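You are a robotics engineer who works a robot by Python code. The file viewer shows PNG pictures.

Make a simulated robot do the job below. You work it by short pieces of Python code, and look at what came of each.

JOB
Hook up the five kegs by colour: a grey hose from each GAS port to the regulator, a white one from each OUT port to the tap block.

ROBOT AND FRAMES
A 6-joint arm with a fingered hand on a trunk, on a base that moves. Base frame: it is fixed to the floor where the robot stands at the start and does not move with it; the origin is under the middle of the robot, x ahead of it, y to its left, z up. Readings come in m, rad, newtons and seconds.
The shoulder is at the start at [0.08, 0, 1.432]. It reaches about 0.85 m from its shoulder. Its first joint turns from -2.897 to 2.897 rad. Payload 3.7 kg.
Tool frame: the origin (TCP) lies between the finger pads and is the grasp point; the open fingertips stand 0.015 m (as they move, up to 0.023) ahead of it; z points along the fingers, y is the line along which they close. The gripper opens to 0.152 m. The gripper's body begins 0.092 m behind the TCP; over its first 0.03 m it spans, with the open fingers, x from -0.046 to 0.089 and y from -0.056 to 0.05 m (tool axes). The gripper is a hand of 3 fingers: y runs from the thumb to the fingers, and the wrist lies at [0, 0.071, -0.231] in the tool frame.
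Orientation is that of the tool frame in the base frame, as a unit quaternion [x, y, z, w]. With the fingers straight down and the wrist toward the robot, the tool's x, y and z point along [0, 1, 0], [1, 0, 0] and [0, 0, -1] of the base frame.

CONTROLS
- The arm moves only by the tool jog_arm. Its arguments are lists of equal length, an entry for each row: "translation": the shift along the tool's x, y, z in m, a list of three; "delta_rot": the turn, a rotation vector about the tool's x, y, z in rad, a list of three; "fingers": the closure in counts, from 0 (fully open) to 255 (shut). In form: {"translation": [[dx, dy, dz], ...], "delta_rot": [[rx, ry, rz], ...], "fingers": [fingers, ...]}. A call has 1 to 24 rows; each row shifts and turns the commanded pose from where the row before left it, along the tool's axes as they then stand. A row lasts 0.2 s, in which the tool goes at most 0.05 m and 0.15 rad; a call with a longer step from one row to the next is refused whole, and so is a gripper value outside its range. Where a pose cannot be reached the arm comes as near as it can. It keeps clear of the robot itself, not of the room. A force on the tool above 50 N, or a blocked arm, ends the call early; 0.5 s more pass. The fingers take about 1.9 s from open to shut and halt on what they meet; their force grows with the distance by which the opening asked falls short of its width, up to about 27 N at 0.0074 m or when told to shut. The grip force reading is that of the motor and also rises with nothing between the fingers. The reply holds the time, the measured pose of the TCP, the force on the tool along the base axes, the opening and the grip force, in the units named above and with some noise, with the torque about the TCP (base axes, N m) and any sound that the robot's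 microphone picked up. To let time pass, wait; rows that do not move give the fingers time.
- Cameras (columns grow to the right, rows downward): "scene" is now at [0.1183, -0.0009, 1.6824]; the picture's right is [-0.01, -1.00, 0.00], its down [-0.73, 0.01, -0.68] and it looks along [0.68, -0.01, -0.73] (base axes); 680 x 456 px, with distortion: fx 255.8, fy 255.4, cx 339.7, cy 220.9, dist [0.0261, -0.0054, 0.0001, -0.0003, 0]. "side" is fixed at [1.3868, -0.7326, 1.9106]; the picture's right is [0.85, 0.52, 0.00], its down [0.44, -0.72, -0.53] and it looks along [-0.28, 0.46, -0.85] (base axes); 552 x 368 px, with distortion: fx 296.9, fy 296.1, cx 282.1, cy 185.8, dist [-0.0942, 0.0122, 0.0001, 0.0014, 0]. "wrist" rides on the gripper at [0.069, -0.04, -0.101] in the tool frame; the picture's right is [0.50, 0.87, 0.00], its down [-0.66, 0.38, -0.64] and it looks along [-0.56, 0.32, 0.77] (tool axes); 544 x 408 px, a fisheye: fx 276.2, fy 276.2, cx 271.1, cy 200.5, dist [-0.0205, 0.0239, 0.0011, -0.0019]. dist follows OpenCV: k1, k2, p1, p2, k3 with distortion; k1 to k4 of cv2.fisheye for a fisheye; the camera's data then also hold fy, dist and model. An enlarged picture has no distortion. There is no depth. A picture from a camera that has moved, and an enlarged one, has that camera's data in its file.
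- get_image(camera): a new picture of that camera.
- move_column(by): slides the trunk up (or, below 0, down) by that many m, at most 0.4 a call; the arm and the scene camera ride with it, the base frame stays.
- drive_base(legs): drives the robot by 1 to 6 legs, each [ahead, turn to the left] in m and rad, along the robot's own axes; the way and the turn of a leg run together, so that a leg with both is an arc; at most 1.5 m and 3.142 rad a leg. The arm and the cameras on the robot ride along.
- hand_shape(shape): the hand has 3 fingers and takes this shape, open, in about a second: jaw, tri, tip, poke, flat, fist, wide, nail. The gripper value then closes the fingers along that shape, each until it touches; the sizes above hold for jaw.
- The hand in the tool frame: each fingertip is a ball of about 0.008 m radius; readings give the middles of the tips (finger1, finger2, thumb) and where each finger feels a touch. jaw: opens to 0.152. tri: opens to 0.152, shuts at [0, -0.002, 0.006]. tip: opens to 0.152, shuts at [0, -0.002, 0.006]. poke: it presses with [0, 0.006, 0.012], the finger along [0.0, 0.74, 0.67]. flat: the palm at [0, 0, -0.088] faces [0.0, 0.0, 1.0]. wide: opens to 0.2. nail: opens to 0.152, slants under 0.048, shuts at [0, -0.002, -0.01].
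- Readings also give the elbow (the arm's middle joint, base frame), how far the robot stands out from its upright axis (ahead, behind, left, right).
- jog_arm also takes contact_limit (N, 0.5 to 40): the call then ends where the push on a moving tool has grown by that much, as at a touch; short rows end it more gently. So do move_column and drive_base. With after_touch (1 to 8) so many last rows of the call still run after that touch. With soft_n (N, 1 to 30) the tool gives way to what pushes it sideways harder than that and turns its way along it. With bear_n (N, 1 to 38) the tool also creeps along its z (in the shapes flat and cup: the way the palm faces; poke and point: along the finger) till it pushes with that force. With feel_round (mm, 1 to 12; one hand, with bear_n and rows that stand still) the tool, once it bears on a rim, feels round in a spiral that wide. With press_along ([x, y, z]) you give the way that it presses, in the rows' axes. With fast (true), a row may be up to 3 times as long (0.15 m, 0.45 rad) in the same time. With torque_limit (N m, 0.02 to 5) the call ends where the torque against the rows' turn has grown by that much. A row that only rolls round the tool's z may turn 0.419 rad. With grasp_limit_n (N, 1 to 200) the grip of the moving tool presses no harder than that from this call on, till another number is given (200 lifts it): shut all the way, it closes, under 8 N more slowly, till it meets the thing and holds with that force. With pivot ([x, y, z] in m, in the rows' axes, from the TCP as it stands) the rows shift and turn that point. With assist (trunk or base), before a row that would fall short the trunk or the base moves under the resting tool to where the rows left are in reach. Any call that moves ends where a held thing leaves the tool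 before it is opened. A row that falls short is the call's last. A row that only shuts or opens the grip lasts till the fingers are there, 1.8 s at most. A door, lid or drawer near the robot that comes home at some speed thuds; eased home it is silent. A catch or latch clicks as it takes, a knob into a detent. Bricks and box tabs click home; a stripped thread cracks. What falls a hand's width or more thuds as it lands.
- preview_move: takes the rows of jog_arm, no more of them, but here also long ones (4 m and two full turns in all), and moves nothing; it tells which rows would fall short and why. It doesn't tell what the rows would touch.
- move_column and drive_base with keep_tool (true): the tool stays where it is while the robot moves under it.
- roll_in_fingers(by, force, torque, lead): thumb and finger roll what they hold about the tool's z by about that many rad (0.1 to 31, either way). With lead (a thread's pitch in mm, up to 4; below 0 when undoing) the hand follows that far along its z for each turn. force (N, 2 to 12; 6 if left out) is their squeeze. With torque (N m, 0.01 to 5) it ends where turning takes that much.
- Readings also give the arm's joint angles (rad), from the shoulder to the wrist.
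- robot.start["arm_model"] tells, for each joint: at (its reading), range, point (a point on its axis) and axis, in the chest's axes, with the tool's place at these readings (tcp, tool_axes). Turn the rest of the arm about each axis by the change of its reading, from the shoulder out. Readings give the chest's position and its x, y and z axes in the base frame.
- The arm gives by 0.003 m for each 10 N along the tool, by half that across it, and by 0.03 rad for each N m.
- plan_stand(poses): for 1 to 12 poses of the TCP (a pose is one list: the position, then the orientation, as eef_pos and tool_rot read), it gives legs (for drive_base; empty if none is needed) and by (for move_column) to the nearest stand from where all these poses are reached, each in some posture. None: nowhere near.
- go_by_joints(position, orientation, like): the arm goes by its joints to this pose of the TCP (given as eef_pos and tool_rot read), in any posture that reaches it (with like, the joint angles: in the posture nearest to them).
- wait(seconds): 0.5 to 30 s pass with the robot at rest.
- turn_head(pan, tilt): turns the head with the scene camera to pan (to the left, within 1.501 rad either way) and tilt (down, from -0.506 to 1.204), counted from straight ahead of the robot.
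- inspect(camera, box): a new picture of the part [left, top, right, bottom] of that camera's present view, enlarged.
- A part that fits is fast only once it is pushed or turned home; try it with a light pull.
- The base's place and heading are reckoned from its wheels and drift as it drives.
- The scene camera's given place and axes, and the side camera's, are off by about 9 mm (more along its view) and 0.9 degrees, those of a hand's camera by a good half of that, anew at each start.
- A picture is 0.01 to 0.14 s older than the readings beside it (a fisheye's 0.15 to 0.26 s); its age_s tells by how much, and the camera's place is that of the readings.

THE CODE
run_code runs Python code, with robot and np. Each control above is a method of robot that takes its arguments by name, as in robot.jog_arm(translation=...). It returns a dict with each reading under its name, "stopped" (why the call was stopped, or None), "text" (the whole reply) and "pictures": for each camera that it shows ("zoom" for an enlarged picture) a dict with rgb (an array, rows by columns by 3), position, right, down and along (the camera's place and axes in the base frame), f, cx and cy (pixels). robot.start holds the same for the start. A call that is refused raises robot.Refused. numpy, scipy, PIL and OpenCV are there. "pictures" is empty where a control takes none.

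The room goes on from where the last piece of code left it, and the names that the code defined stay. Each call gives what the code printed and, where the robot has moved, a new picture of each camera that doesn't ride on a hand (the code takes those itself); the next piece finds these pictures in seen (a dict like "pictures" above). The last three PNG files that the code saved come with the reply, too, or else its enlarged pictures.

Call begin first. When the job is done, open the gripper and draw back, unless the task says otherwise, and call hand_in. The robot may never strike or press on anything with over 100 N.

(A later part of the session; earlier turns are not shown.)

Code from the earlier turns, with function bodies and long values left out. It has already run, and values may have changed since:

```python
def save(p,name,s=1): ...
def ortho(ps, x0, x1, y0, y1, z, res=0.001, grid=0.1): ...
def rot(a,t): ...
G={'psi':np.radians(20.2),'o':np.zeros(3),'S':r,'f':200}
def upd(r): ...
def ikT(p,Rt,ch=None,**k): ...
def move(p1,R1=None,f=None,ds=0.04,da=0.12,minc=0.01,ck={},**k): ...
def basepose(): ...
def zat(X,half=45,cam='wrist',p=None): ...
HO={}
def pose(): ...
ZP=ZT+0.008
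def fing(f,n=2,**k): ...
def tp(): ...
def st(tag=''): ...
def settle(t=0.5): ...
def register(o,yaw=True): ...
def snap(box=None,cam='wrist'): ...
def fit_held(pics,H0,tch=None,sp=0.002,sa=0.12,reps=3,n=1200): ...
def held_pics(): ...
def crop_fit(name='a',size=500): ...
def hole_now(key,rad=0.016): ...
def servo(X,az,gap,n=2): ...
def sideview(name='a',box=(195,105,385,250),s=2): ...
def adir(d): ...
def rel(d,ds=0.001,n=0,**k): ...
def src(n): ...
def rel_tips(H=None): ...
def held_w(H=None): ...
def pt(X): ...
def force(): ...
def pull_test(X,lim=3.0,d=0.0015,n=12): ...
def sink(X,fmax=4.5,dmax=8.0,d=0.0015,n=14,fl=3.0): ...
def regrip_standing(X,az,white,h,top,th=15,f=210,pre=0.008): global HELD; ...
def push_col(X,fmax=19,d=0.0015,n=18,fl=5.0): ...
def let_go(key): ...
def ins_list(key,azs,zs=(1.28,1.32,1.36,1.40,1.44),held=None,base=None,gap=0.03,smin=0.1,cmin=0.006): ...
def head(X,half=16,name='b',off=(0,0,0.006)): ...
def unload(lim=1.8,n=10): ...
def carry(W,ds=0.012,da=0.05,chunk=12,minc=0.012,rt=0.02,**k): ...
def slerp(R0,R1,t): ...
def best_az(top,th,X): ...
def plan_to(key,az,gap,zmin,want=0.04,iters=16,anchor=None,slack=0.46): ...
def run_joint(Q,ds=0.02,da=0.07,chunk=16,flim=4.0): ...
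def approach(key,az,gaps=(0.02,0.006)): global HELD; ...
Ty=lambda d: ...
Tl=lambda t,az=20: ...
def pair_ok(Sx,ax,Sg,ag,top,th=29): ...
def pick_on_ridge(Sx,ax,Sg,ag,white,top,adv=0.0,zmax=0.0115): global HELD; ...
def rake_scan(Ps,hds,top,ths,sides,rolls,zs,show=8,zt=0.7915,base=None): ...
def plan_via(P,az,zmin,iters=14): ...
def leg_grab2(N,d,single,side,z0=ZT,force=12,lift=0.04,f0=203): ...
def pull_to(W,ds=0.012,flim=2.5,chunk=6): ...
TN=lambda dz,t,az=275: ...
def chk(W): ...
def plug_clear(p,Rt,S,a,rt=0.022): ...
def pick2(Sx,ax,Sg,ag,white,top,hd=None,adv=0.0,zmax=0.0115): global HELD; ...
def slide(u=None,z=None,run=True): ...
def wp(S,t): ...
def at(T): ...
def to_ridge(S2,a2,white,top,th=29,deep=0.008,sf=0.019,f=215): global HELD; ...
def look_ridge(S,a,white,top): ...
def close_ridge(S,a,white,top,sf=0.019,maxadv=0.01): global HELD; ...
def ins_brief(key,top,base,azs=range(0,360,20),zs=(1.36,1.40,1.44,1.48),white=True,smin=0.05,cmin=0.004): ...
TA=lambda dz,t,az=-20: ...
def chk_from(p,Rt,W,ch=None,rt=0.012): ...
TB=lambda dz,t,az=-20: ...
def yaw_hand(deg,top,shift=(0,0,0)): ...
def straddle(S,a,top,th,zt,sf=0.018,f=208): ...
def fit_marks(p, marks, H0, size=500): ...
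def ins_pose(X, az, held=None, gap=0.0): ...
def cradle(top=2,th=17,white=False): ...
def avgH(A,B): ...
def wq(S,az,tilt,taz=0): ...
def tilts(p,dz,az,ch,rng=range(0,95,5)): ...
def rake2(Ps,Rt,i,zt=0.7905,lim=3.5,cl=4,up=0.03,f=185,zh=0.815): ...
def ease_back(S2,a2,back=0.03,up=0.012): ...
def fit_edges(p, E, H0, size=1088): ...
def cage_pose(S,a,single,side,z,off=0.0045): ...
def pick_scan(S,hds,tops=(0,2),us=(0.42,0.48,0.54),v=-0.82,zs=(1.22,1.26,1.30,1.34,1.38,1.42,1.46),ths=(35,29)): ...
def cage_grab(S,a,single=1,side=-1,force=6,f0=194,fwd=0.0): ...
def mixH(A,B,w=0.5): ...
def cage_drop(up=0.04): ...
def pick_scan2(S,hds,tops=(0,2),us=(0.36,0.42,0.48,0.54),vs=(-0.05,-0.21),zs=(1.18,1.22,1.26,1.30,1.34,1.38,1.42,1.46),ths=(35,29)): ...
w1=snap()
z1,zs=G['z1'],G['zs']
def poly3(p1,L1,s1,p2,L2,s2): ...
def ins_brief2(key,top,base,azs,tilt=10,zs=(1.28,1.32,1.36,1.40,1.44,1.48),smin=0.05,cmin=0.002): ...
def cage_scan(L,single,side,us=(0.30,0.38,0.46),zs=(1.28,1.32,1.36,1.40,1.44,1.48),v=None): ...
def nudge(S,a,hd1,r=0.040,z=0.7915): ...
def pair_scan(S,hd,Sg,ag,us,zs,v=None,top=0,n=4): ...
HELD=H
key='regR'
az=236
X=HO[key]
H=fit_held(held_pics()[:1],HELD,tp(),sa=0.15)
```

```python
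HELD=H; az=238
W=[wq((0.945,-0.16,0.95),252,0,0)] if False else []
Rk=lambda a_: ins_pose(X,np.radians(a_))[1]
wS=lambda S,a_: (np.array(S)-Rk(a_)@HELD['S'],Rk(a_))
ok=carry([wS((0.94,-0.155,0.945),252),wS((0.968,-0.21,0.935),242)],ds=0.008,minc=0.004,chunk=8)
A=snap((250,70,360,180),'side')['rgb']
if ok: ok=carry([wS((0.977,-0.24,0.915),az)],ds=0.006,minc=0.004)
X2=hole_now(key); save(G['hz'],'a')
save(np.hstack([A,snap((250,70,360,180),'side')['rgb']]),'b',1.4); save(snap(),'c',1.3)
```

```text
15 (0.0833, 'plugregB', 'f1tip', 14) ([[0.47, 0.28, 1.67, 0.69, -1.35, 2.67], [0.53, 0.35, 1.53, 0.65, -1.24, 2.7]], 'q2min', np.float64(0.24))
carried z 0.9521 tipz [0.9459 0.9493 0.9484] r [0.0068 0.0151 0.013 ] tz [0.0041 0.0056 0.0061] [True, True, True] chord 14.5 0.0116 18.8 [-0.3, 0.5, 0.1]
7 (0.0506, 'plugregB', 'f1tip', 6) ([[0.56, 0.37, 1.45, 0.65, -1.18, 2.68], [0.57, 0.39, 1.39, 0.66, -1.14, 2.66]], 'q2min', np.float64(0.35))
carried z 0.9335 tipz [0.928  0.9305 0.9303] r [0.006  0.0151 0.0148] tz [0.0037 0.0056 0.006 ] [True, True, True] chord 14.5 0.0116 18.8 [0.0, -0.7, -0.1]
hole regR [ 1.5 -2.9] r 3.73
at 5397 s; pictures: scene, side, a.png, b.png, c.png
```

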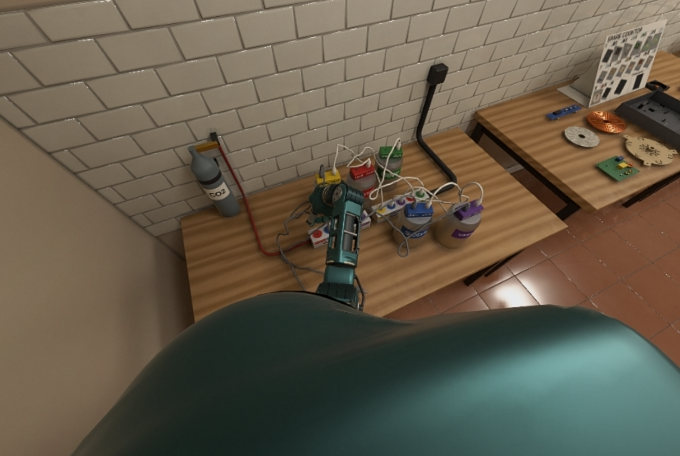

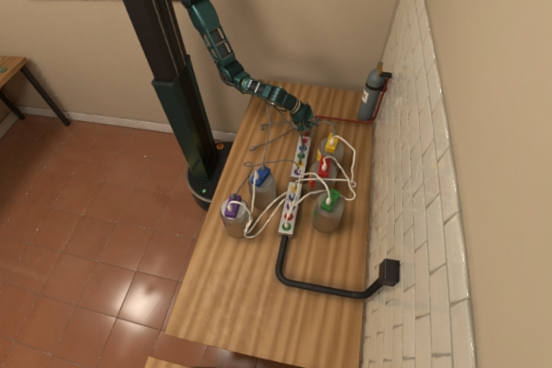

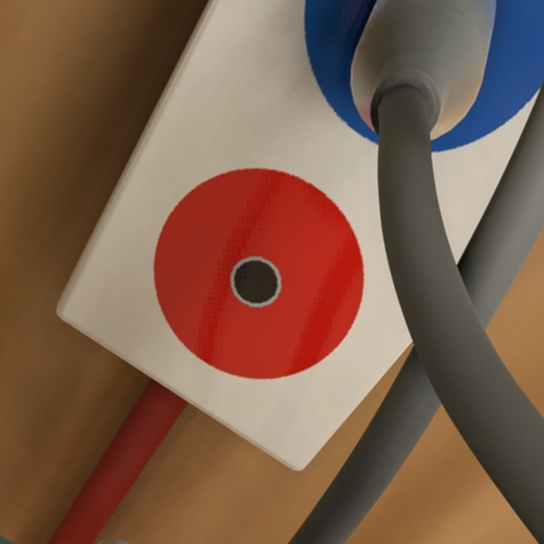

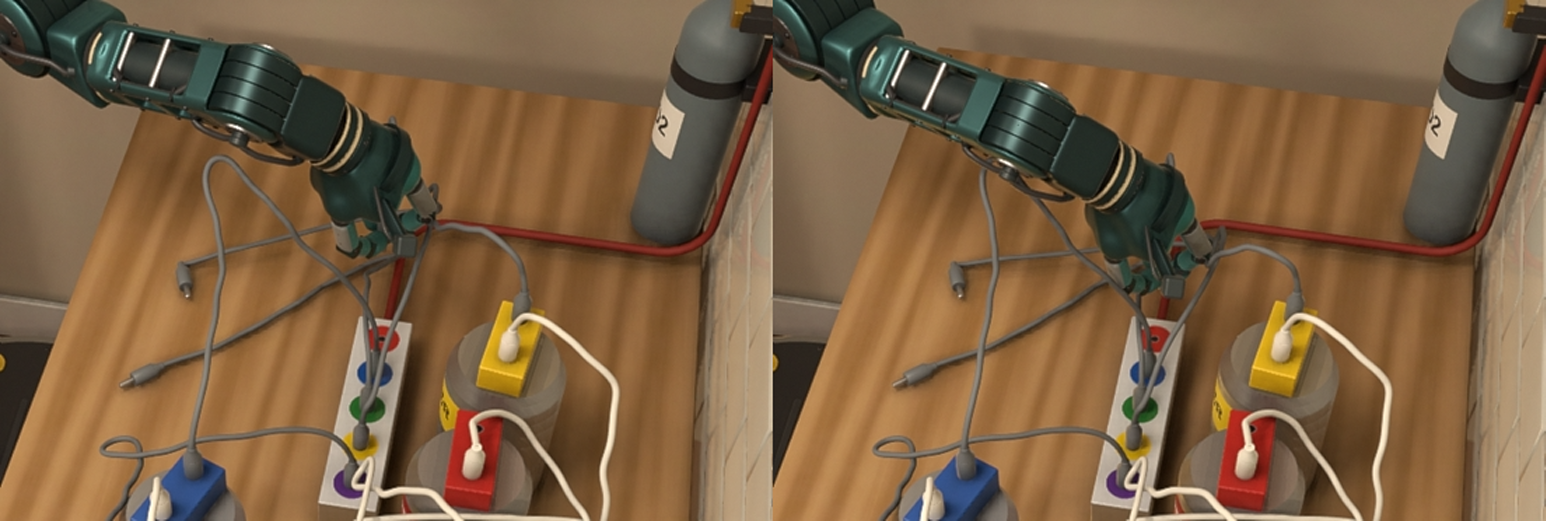

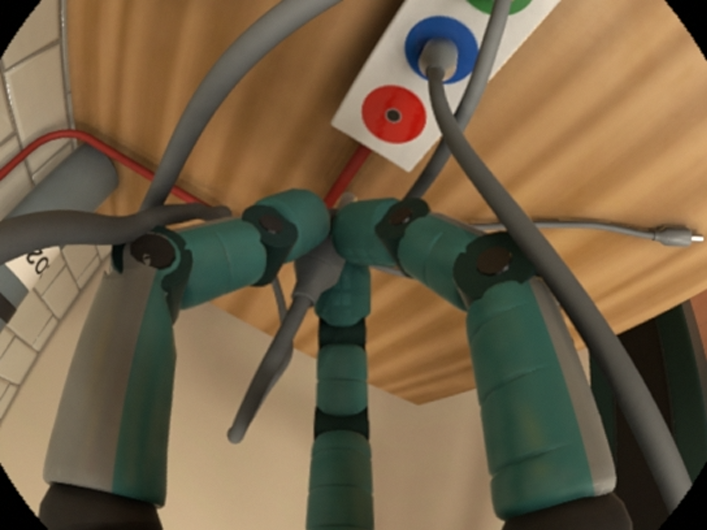

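```python
register({key:X2})
H1=fit_held(held_pics()[:1],HELD,tp(),sa=0.12); rel_tips(H1); crop_fit('a'); print(tp(),np.round(G['S']['fingertips'],4).tolist())
z=snap([210,135,310,235]); im=np.clip((z['rgb']/255.)**0.55*255,0,255).astype(np.uint8); save(im,'b',2)
head(held_w()[0],12,'c')
```

```text
registered 1 shift [ 1.5 -2.9] yaw 0.0 res 0.0
held [-1.9 -1.2 19.8] [0.313 0.136 0.94 ] th 19.9 score 0.529 off []
tips (behind shoulder, left, up) mm [[12.3, 0.1, 13.3], [15.4, -13.0, 0.7], [14.3, 13.1, -0.6]]
[[0.0016, -0.0003, 0.0058], [-0.0107, 0.0031, 0.0067], [-0.0031, -0.0092, 0.0059]] [[0.005, 0.0034, 0.0037], [-0.0127, 0.0082, 0.0056], [-0.0003, -0.0148, 0.006]]
at 5400 s; pictures: a.png, b.png, c.png
```

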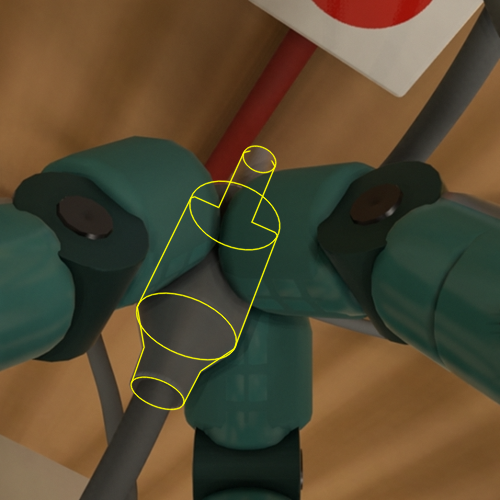

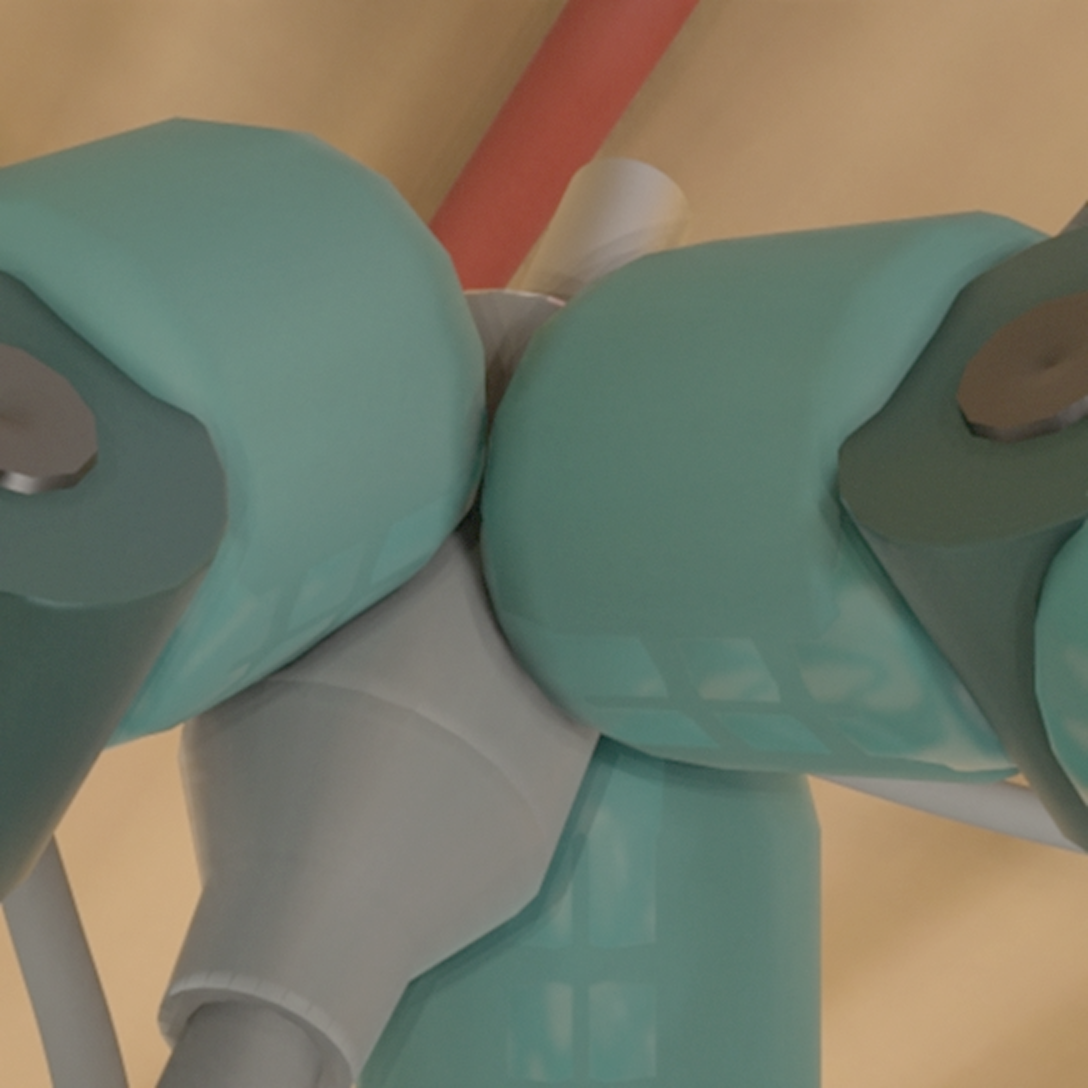

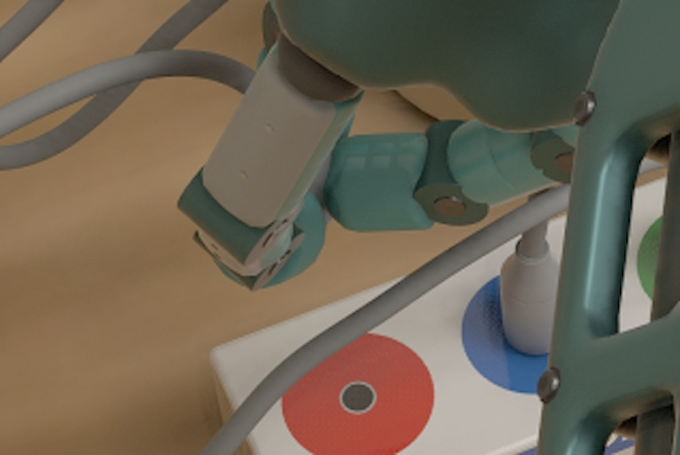

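```python
HELD=H1
fing(255,1,grasp_limit_n=13); st('eased')
ok=carry([wS(X+[0.012,0,0.066],az),wS(X+[0.012,0,0.036],az),wS(X+[0,0,0.027],az)],ds=0.008,minc=-0.002,rt=0.016,chunk=24)
X2=hole_now(key)
H1=fit_held(held_pics()[:1],HELD,tp(),sa=0.08); rel_tips(H1); crop_fit('a'); print(tp())
z=snap([210,115,330,235]); im=np.clip((z['rgb']/255.)**0.55*255,0,255).astype(np.uint8); save(im,'b',2)
head(X+[0,0,0.01],12,'c')
```

```text
eased z 0.9334 tipz [0.9285 0.9305 0.9302] r [0.0062 0.0167 0.0148] tz [0.003  0.0062 0.006 ] [True, True, True] chord 14.5 0.0111 11.2 [-0.5, -0.1, -0.8]
9 (0.0126, 'plugregB', 'f1tip', 7) ([[0.58, 0.46, 1.16, 0.72, -1.05, 2.55], [0.59, 0.43, 1.11, 0.75, -1.0, 2.48]], 'q2min', np.float64(0.41))
carried z 0.8752 tipz [0.8703 0.871  0.8716] r [0.0062 0.0159 0.0148] tz [0.003  0.0078 0.006 ] [True, True, True] chord 15.1 0.0106 9.7 [0.2, 0.0, -0.1]
hole regR [-0.3 -0.1] r 3.68
held [-1.6 -1.1 20.2] [0.336 0.148 0.93 ] th 21.5 score 0.545 off []
tips (behind shoulder, left, up) mm [[13.0, 0.7, 13.8], [14.2, -13.4, -0.8], [14.8, 13.1, -0.3]]
[[0.0002, 0.0001, 0.0053], [-0.0107, 0.0029, 0.0061], [-0.0028, -0.01, 0.006]]
at 5404 s; pictures: scene, side, a.png, b.png, c.png
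```

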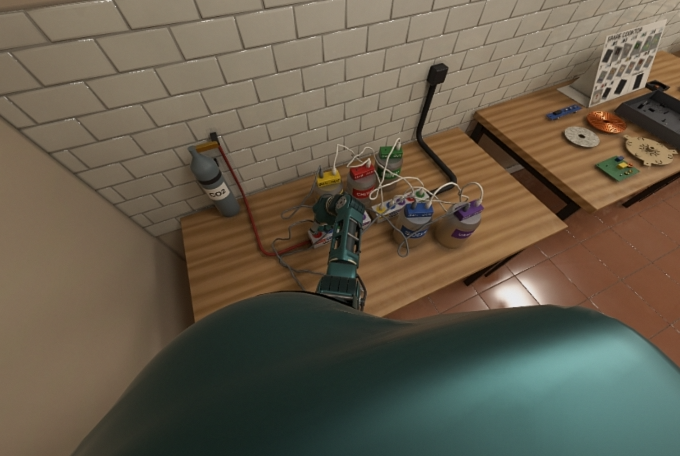

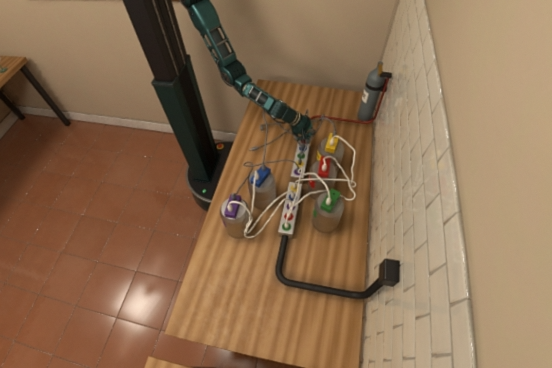

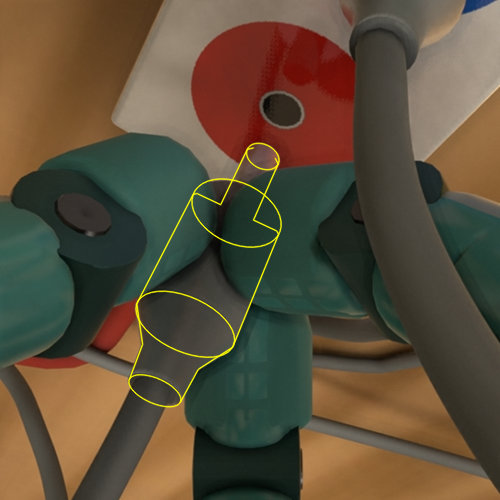

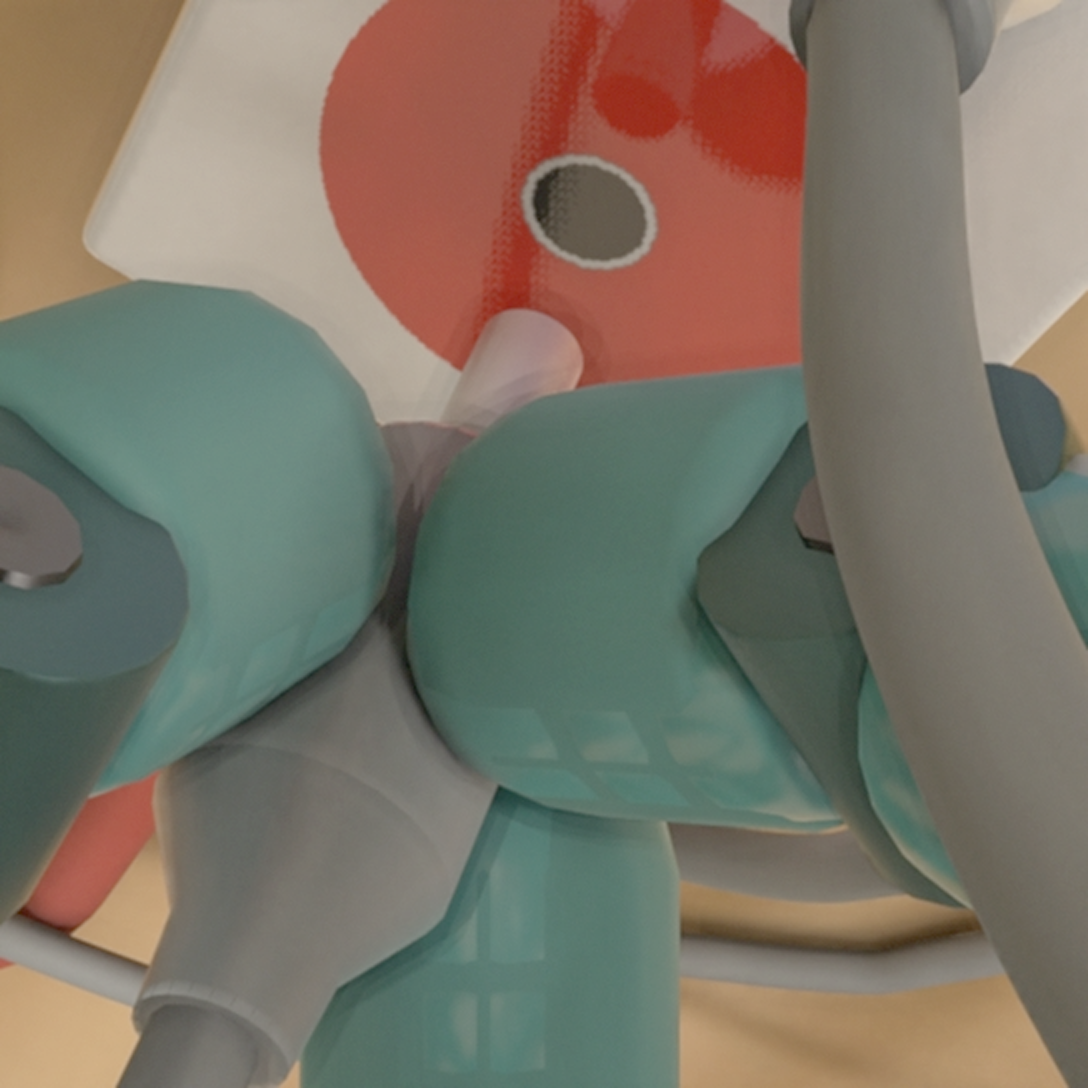

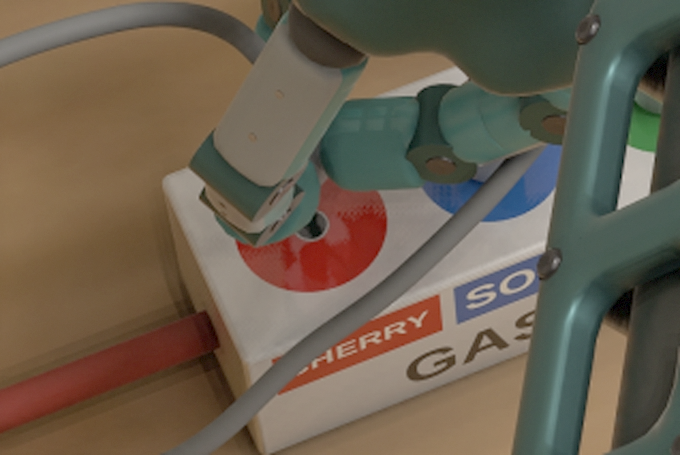

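```python
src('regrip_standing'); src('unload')
HELD=mixH(HELD,H1,0.7); register({key:X2})
servo(X,az,0.003); st(); print(pt(X)); A=zat(X,30)
zz,F=sink(X,fl=2.5); st(); B=zat(X,30)
save(np.hstack([A['rgb'],B['rgb']]),'a')
```

```text
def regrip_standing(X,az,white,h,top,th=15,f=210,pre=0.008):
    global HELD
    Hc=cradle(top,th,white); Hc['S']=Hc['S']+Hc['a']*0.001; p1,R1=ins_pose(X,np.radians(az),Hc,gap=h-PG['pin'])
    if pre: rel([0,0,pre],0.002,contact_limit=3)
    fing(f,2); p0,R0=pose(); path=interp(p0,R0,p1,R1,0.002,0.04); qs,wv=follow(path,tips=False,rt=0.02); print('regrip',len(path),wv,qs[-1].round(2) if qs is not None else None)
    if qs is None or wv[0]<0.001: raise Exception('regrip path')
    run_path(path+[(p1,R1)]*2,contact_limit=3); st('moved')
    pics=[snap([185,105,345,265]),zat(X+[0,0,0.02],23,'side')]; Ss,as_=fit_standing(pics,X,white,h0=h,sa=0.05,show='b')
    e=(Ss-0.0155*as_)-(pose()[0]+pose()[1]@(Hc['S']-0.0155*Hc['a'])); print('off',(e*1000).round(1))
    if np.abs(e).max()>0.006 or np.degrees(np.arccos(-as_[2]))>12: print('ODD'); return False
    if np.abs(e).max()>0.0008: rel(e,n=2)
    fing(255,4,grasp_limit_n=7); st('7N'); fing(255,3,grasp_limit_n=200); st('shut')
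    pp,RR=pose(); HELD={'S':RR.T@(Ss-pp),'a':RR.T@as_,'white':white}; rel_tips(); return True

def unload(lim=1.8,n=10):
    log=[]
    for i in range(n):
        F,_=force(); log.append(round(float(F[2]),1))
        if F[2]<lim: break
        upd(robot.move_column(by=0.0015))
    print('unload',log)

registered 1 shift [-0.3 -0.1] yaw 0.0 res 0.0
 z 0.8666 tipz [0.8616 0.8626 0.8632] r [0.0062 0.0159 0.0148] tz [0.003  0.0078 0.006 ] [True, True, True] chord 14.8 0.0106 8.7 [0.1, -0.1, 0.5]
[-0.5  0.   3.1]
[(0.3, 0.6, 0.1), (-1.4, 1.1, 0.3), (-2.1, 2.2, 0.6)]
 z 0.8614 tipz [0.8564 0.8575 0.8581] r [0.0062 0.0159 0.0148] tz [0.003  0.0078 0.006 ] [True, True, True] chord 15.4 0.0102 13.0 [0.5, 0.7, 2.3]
at 5410 s; pictures: scene, side, a.png
```

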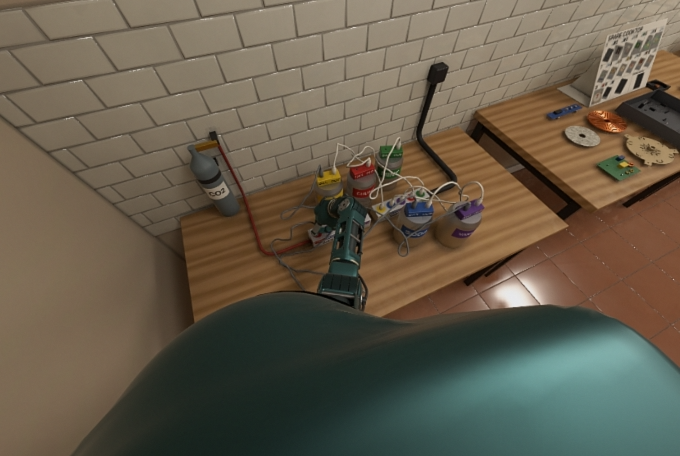

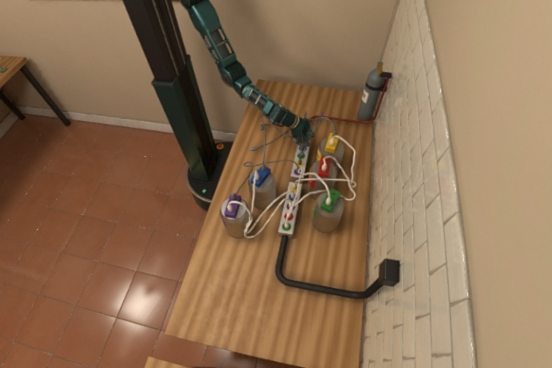

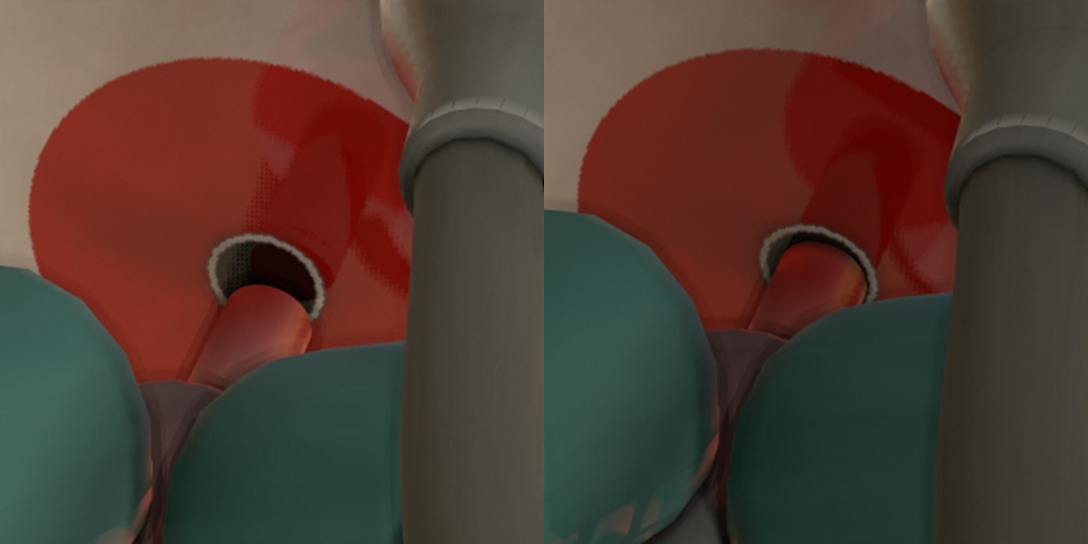

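```python
log=[]
for i in range(7):
    r=upd(robot.move_column(by=-0.0015)); F,r2=force(); z_=float(pt(X)[2]); log.append((z_,round(float(F[2]),1),round(float(np.hypot(F[0],F[1])),1)))
    if F[2]>5.5 or z_<-8.5 or np.hypot(F[0],F[1])>3 or r['stopped']: break
print(log); st(); B=zat(X,30); save(B,'a')
H1=fit_held(held_pics()[:1],HELD,tp(),sa=0.08); rel_tips(H1); crop_fit('b'); print(tp())
```

```text
[(-3.3, 1.2, 0.6), (-4.9, 2.6, 0.4), (-5.5, 4.5, 0.6), (-4.6, 5.5, 0.7), (-7.8, 4.5, 0.1), (-10.2, 4.8, 0.6)]
 z 0.8533 tipz [0.8497 0.8493 0.85  ] r [0.0041 0.0159 0.0148] tz [0.0023 0.0078 0.006 ] [True, True, True] chord 15.0 0.0105 13.2 [-0.2, -0.2, 5.2]
held [-2.2 -1.6 19.8] [0.328 0.128 0.936] th 20.6 score 0.499 off []
tips (behind shoulder, left, up) mm [[14.1, 0.6, 12.4], [13.8, -13.4, -0.4], [14.0, 13.1, -0.1]]
[[0.0005, 0.0007, 0.005], [-0.0107, 0.0034, 0.0064], [-0.0023, -0.009, 0.0062]]
at 5417 s; pictures: scene, side, a.png, b.png
```

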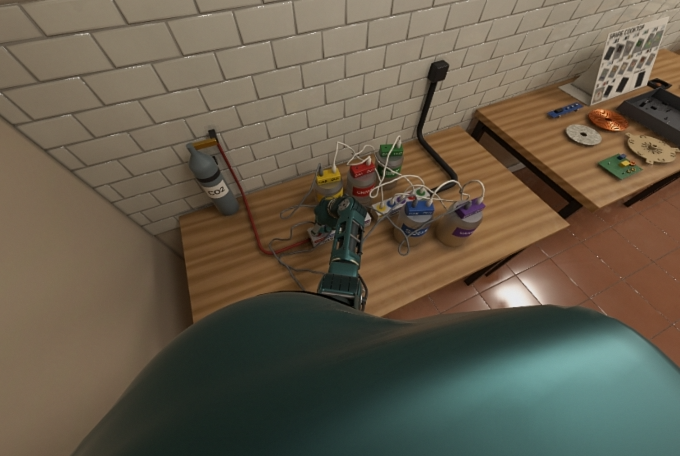

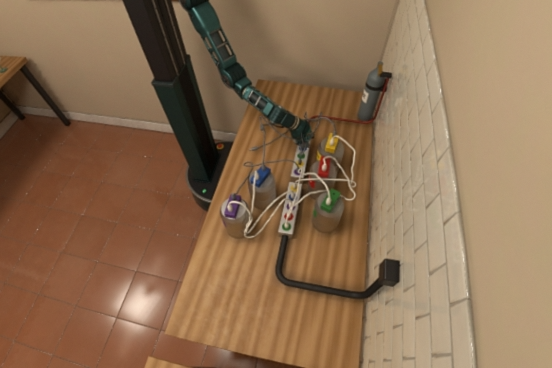

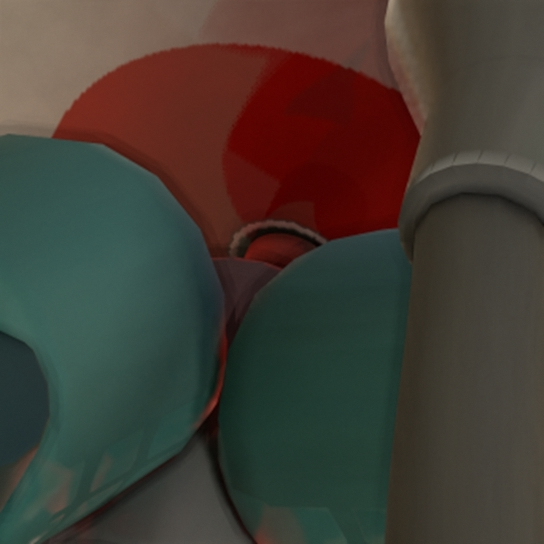

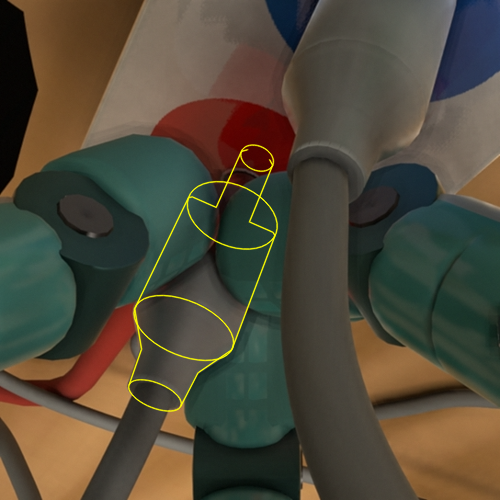

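```python
unload(1.8)
ok=regrip_standing(X,az,False,0.005,0,th=14,f=212,pre=0)
print(ok); save(snap([185,105,345,265]),'a')
```

```text
unload [5.1, 2.9, 1.4]
regrip 4 (0.0169, 'plugregB', 'f1m', 3) [ 0.53  0.4   1.16  0.62 -0.94  2.54]
moved z 0.8551 tipz [0.8438 0.8519 0.8526] r [0.0212 0.0219 0.0206] tz [0.0063 0.0061 0.0054] [False, False, False] chord None 0.0256 0.1 [0.3, 0.0, 0.6]
standing: lean [-1.   4.2] shoulder height mm 6.4 score 0.564
off [-0.4  0.6  1.3]
7N z 0.8569 tipz [0.8482 0.8538 0.8523] r [0.0103 0.0185 0.0128] tz [0.0063 0.0056 0.0064] [True, True, True] chord 15.3 0.0117 5.3 [1.5, -0.7, -0.4]
shut z 0.8563 tipz [0.849  0.8522 0.8517] r [0.0086 0.0182 0.012 ] tz [0.0053 0.0063 0.0063] [True, True, True] chord 15.4 0.0111 18.3 [1.0, -1.8, -0.1]
tips (behind shoulder, left, up) mm [[11.5, 2.7, 11.3], [16.6, -14.3, -5.0], [14.5, 12.0, -3.3]]
True
at 5426 s; pictures: scene, side, b.png, a.png
```

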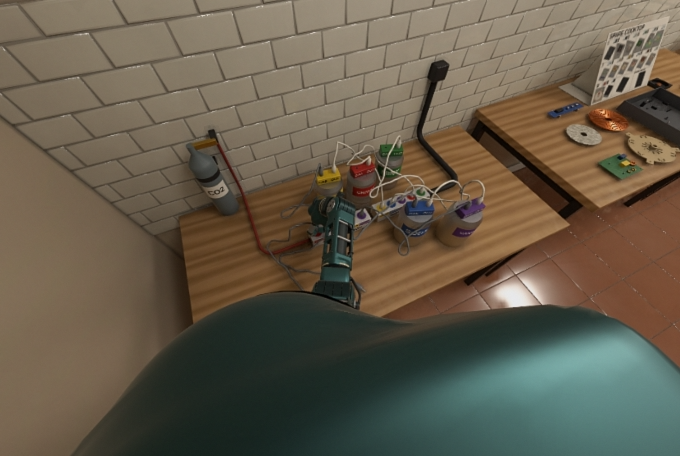

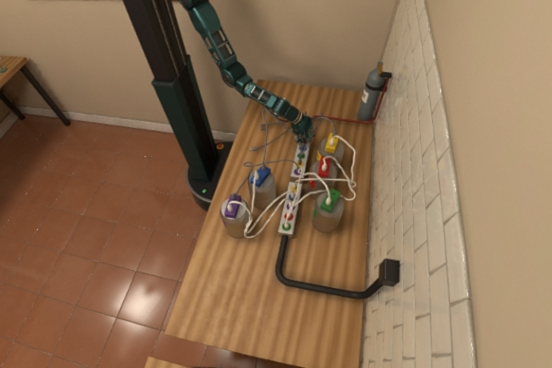

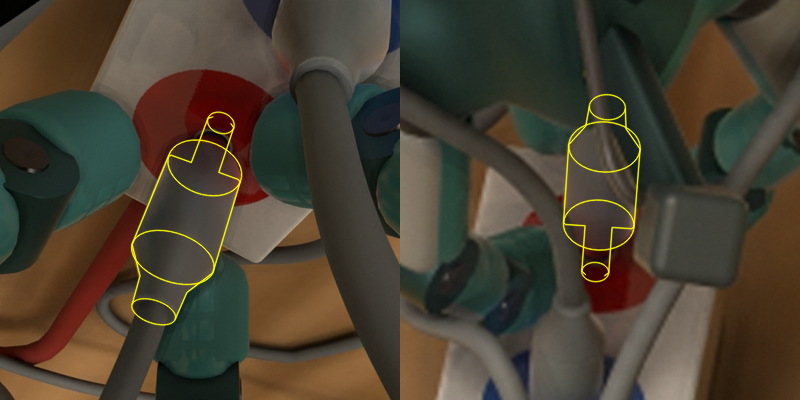

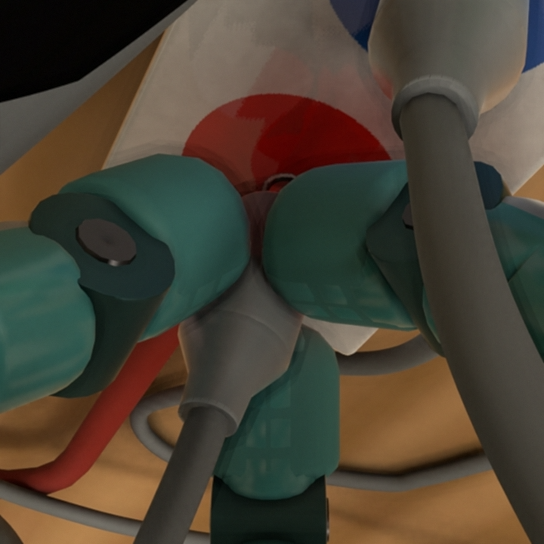

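```python
print(pt(X),tp())
sn=push_col(X,fmax=17); st(); print(tp())
save(np.hstack([zat(X,30)['rgb'],snap([185,105,345,265])['rgb']]),'a')
```

```text
[ 0.4 -0.6 -8.7] [[0.0028, 0.0016, 0.0057], [-0.0114, 0.0049, 0.0052], [-0.0021, -0.0073, 0.0067]]
['heard: snap']
[(-8.5, 0.5, 0.8), (-8.5, 2.2, 1.5), (-9.0, 5.1, 1.2), (-9.0, 6.3, 1.3), (-9.0, 6.7, 1.0), (-9.4, 8.9, 1.1), (-11.7, 10.4, 1.4), (-11.2, 11.8, 1.3), (-11.6, 12.8, 1.8), (-15.0, 11.1, 1.5, 'SNAP')]
 z 0.85 tipz [0.8441 0.8472 0.8459] r [0.0074 0.0172 0.0114] tz [0.0042 0.0051 0.0057] [True, True, True] chord 14.5 0.0117 27.2 [-0.2, 1.7, 10.4]
[[0.0018, 0.002, 0.005], [-0.0116, 0.0041, 0.0054], [-0.0025, -0.0072, 0.0048]]
at 5442 s; pictures: scene, side, a.png
```

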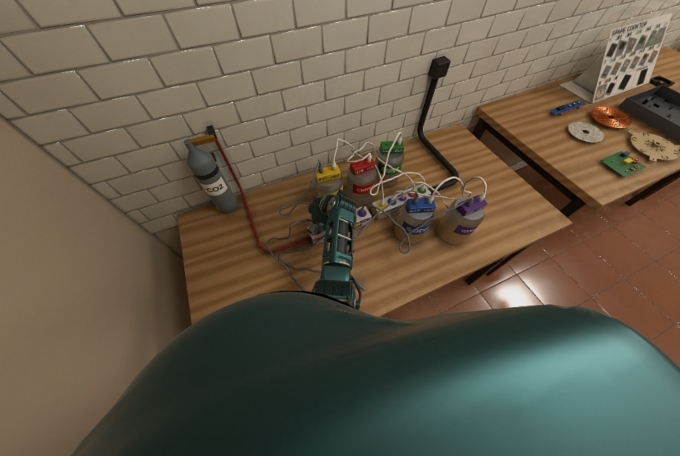

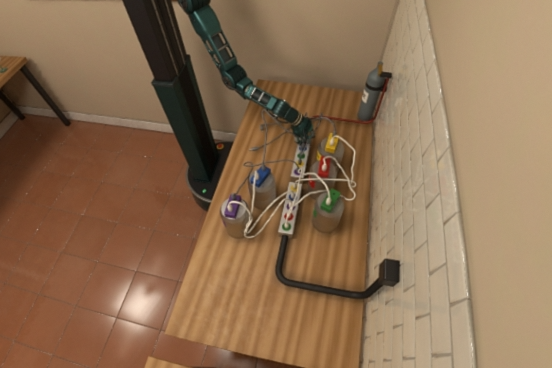

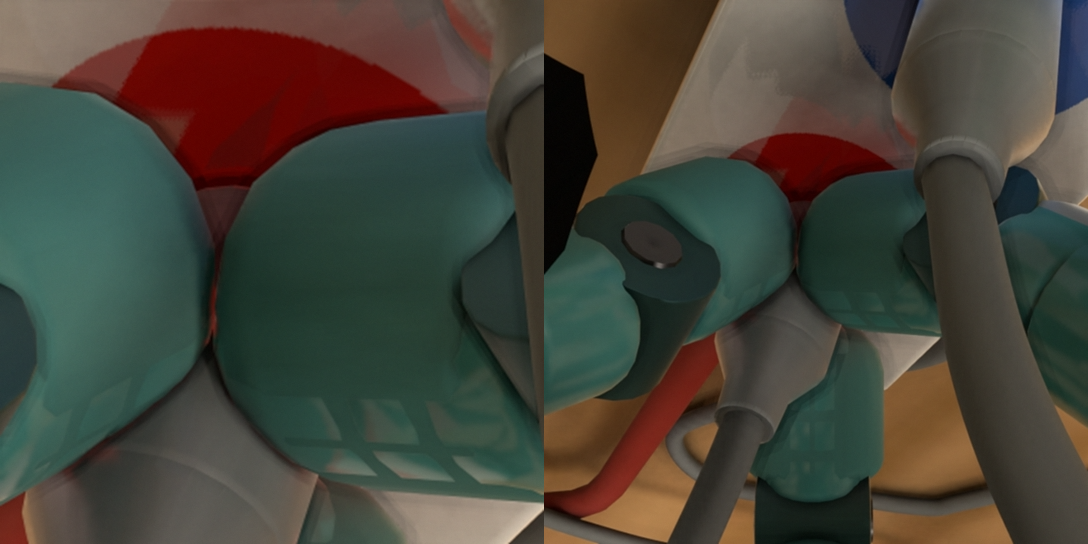

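```python
pull_test(X,lim=2.2)
let_go(key)
save(snap(),'a',1.3); sideview('b',(255,85,355,175),1.8)
```

```text
pull [(-15.6, 8.7), (-15.4, 5.7), (-14.6, 4.1), (-14.5, 2.6), (-14.2, -0.1), (-15.2, 0.0), (-15.0, -0.5), (-12.9, -4.8)]
214 z 0.8563 tipz [0.846  0.8531 0.8529] r [0.021  0.021  0.0208] tz [0.0055 0.0061 0.0059] [False, False, False] chord None 0.0245 0.0 [0.4, -0.4, 0.5]
off z 0.8931 tipz [0.8809 0.8906 0.8914] r [0.0239 0.0243 0.0246] tz [0.0066 0.0058 0.0047] [False, False, False] chord None 0.0333 0.0 [-0.6, -0.4, -0.1]
at 5458 s; pictures: scene, side, a.png, b.png
```

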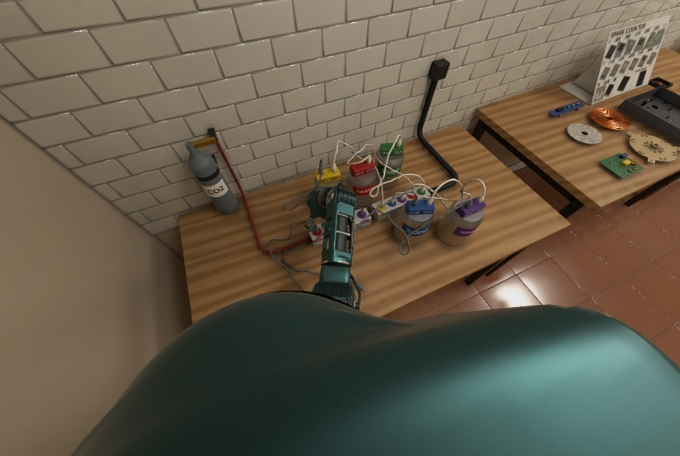

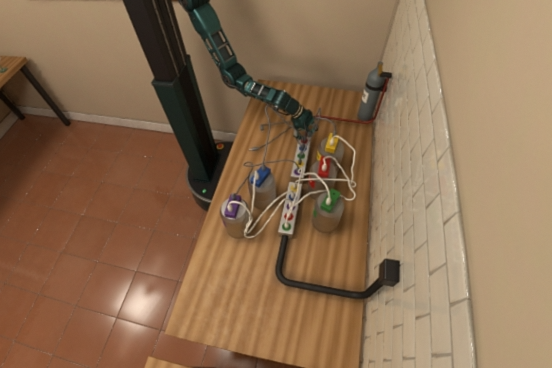

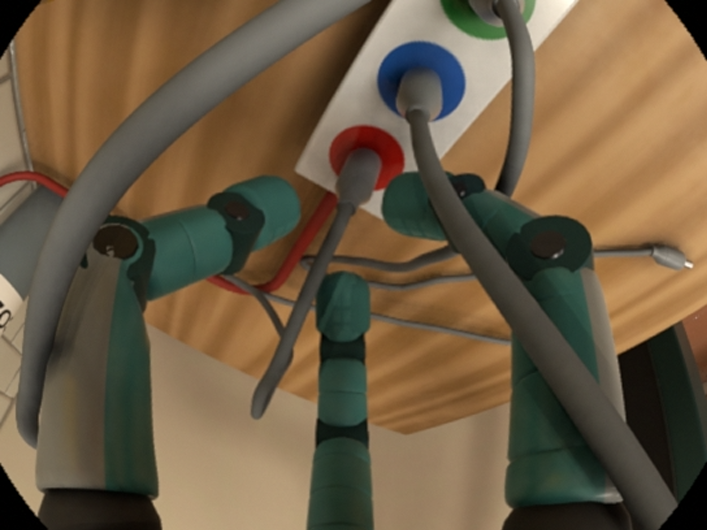

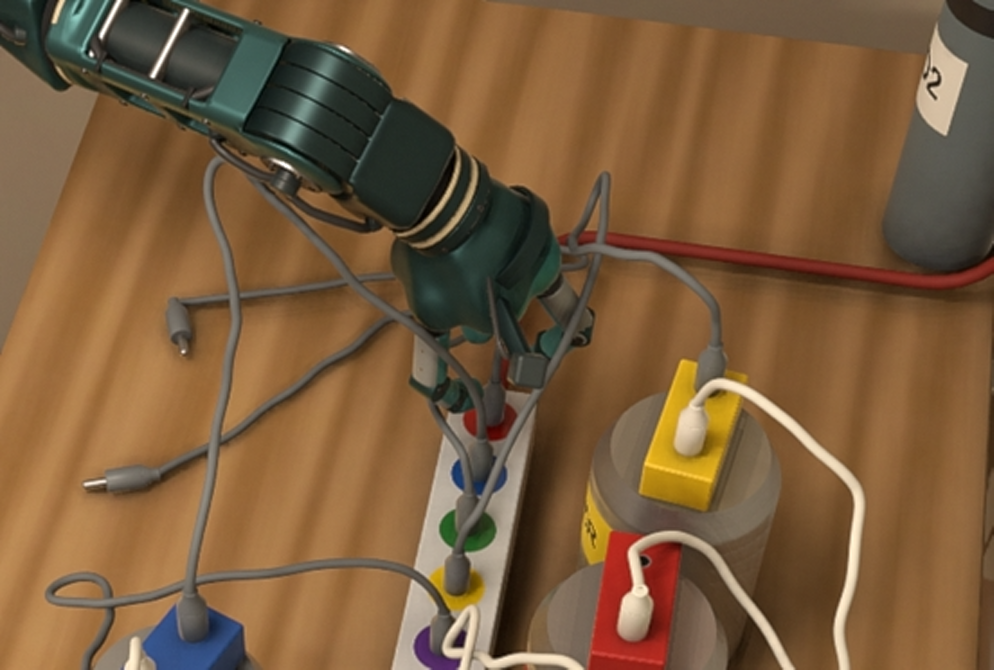

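```python
p0,R0=pose(); ims=[]
for d in ((-0.012,0.012,0.04),(-0.035,0.04,0.08),(-0.07,0.08,0.11)):
    r=move(p0+d,R0,ds=0.008,minc=0.0,ck={'rt':0.026},contact_limit=2.5); settle(); st(str(d)); ims.append(snap((250,70,360,180),'side')['rgb'])
    if r['stopped']: break
save(np.hstack(ims),'b'); save(snap(),'a',1.3)
```

```text
(-0.012, 0.012, 0.04) z 0.932 tipz [0.9202 0.9294 0.9295] r [0.0254 0.0243 0.0248] tz [0.0058 0.0058 0.0056] [False, False, False] chord None 0.0329 0.2 [-1.1, 0.1, 0.3]
(-0.035, 0.04, 0.08) z 0.9738 tipz [0.962  0.9713 0.9713] r [0.0254 0.0243 0.0248] tz [0.0058 0.0058 0.0056] [False, False, False] chord None 0.0352 0.0 [0.6, -1.1, -0.7]
(-0.07, 0.08, 0.11) z 1.0036 tipz [0.9918 1.001  1.0012] r [0.0254 0.0243 0.0248] tz [0.0058 0.0058 0.0056] [False, False, False] chord None 0.0327 0.0 [0.0, -0.2, 0.4]
at 5468 s; pictures: scene, side, b.png, a.png
```

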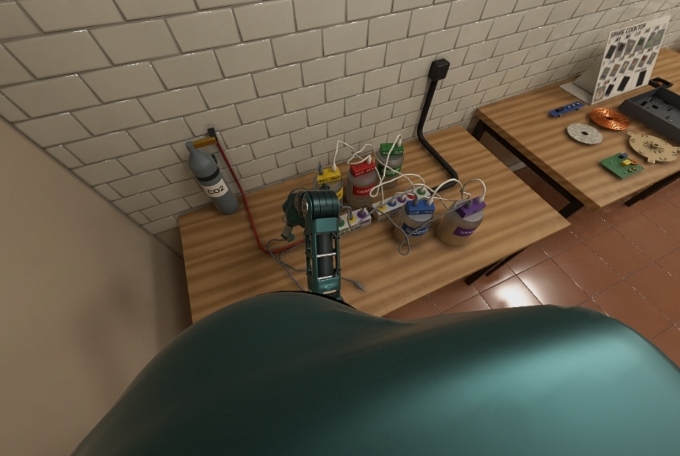

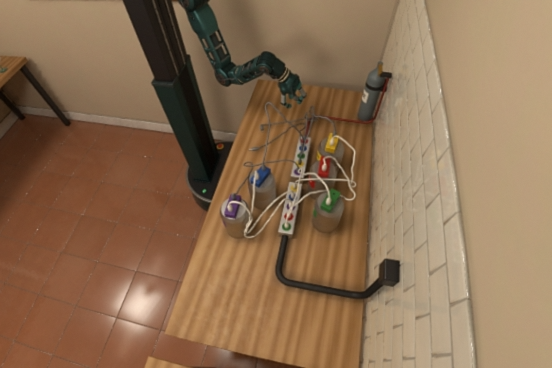

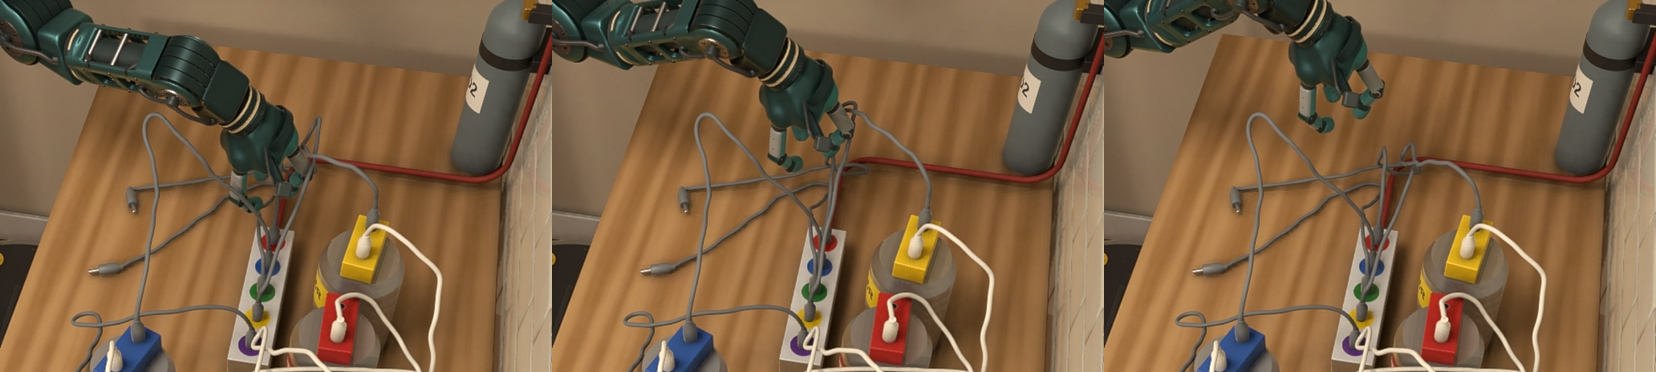

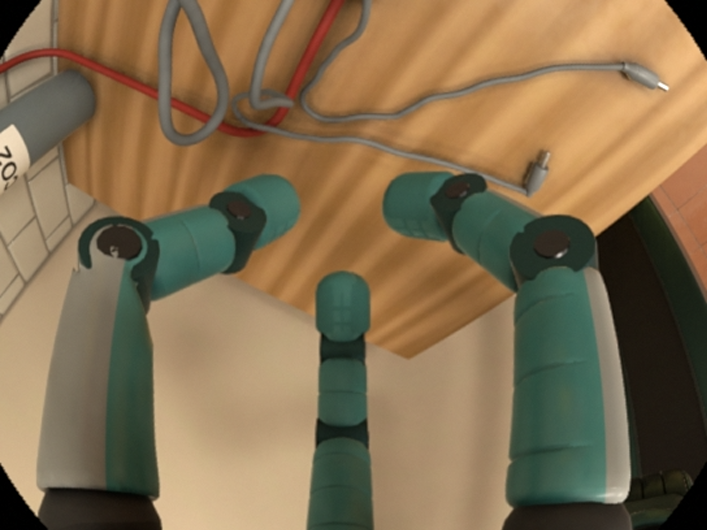

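```python
p0,R0=pose()
R1=rot(adir(90),np.radians(-22))@cage_pose(np.zeros(3),adir(275),1,-1,0.8)[1]
P1=np.array([0.84,-0.08,1.02]); print([q.round(2) for q in ikT(P1,R1) if q[4]<0])
slide(u=0.36); move(P1,R1,ds=0.02,ck={'rt':0.03}); fing(0); settle()
w1=snap(); G['w1']=w1; save(w1,'a',1.5)
zs=snap((225,85,345,185),'side'); G['zs']=zs; save(zs,'b',2)
save(ortho([zs],0.62,1.10,-0.40,0.12,ZP,0.0006,0.05),'c')
```

```text
[array([ 0.28, -0.04,  2.39,  0.79, -1.74,  2.01])]
Traceback (most recent call last):
  File "code706", line 4, in <module>
    slide(u=0.36); move(P1,R1,ds=0.02,ck={'rt':0.03}); fing(0); settle()
    ~~~~~^^^^^^^^
  File "code512", line 7, in slide
    if qs is None: raise Exception('slide bad %s'%(wv,))
                   ^^^^^^^^^^^^^^^^^^^^^^^^^^^^^^^^^^^^^
Exception: slide bad ('limit', 0, array([ 0.39,  0.27,  1.96,  0.39, -1.47,  3.01]))
at 5468 s; pictures: none, as the robot has not moved
```

```python
move(P1+[0.03,0,0],R1,ds=0.02,ck={'rt':0.03}); slide(u=0.36); move(P1,R1,ds=0.02,ck={'rt':0.03}); fing(0); settle()
w1=snap(); G['w1']=w1; save(w1,'a',1.5)
zs=snap((225,85,345,185),'side'); G['zs']=zs; save(zs,'b',2)
save(ortho([zs],0.62,1.10,-0.40,0.12,ZP,0.0006,0.05),'c')
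```

```text
slide (0.237, 'plugregR', 'f1m', 0) [ 0.2   0.19  2.09  0.74 -1.65  2.  ]
slid z 1.0205 tipz [1.0207 1.0061 1.0193] r [0.0254 0.0243 0.0248] tz [0.0058 0.0058 0.0056] [False, False, False] chord None 0.0327 0.1 [-0.4, 1.1, -0.1]
[ 0.356 -0.084  0.018] [ 0.358 -0.086  1.406] [-0.0014 -0.0014 -0.0001]
at 5479 s; pictures: scene, side, a.png, b.png, c.png
```

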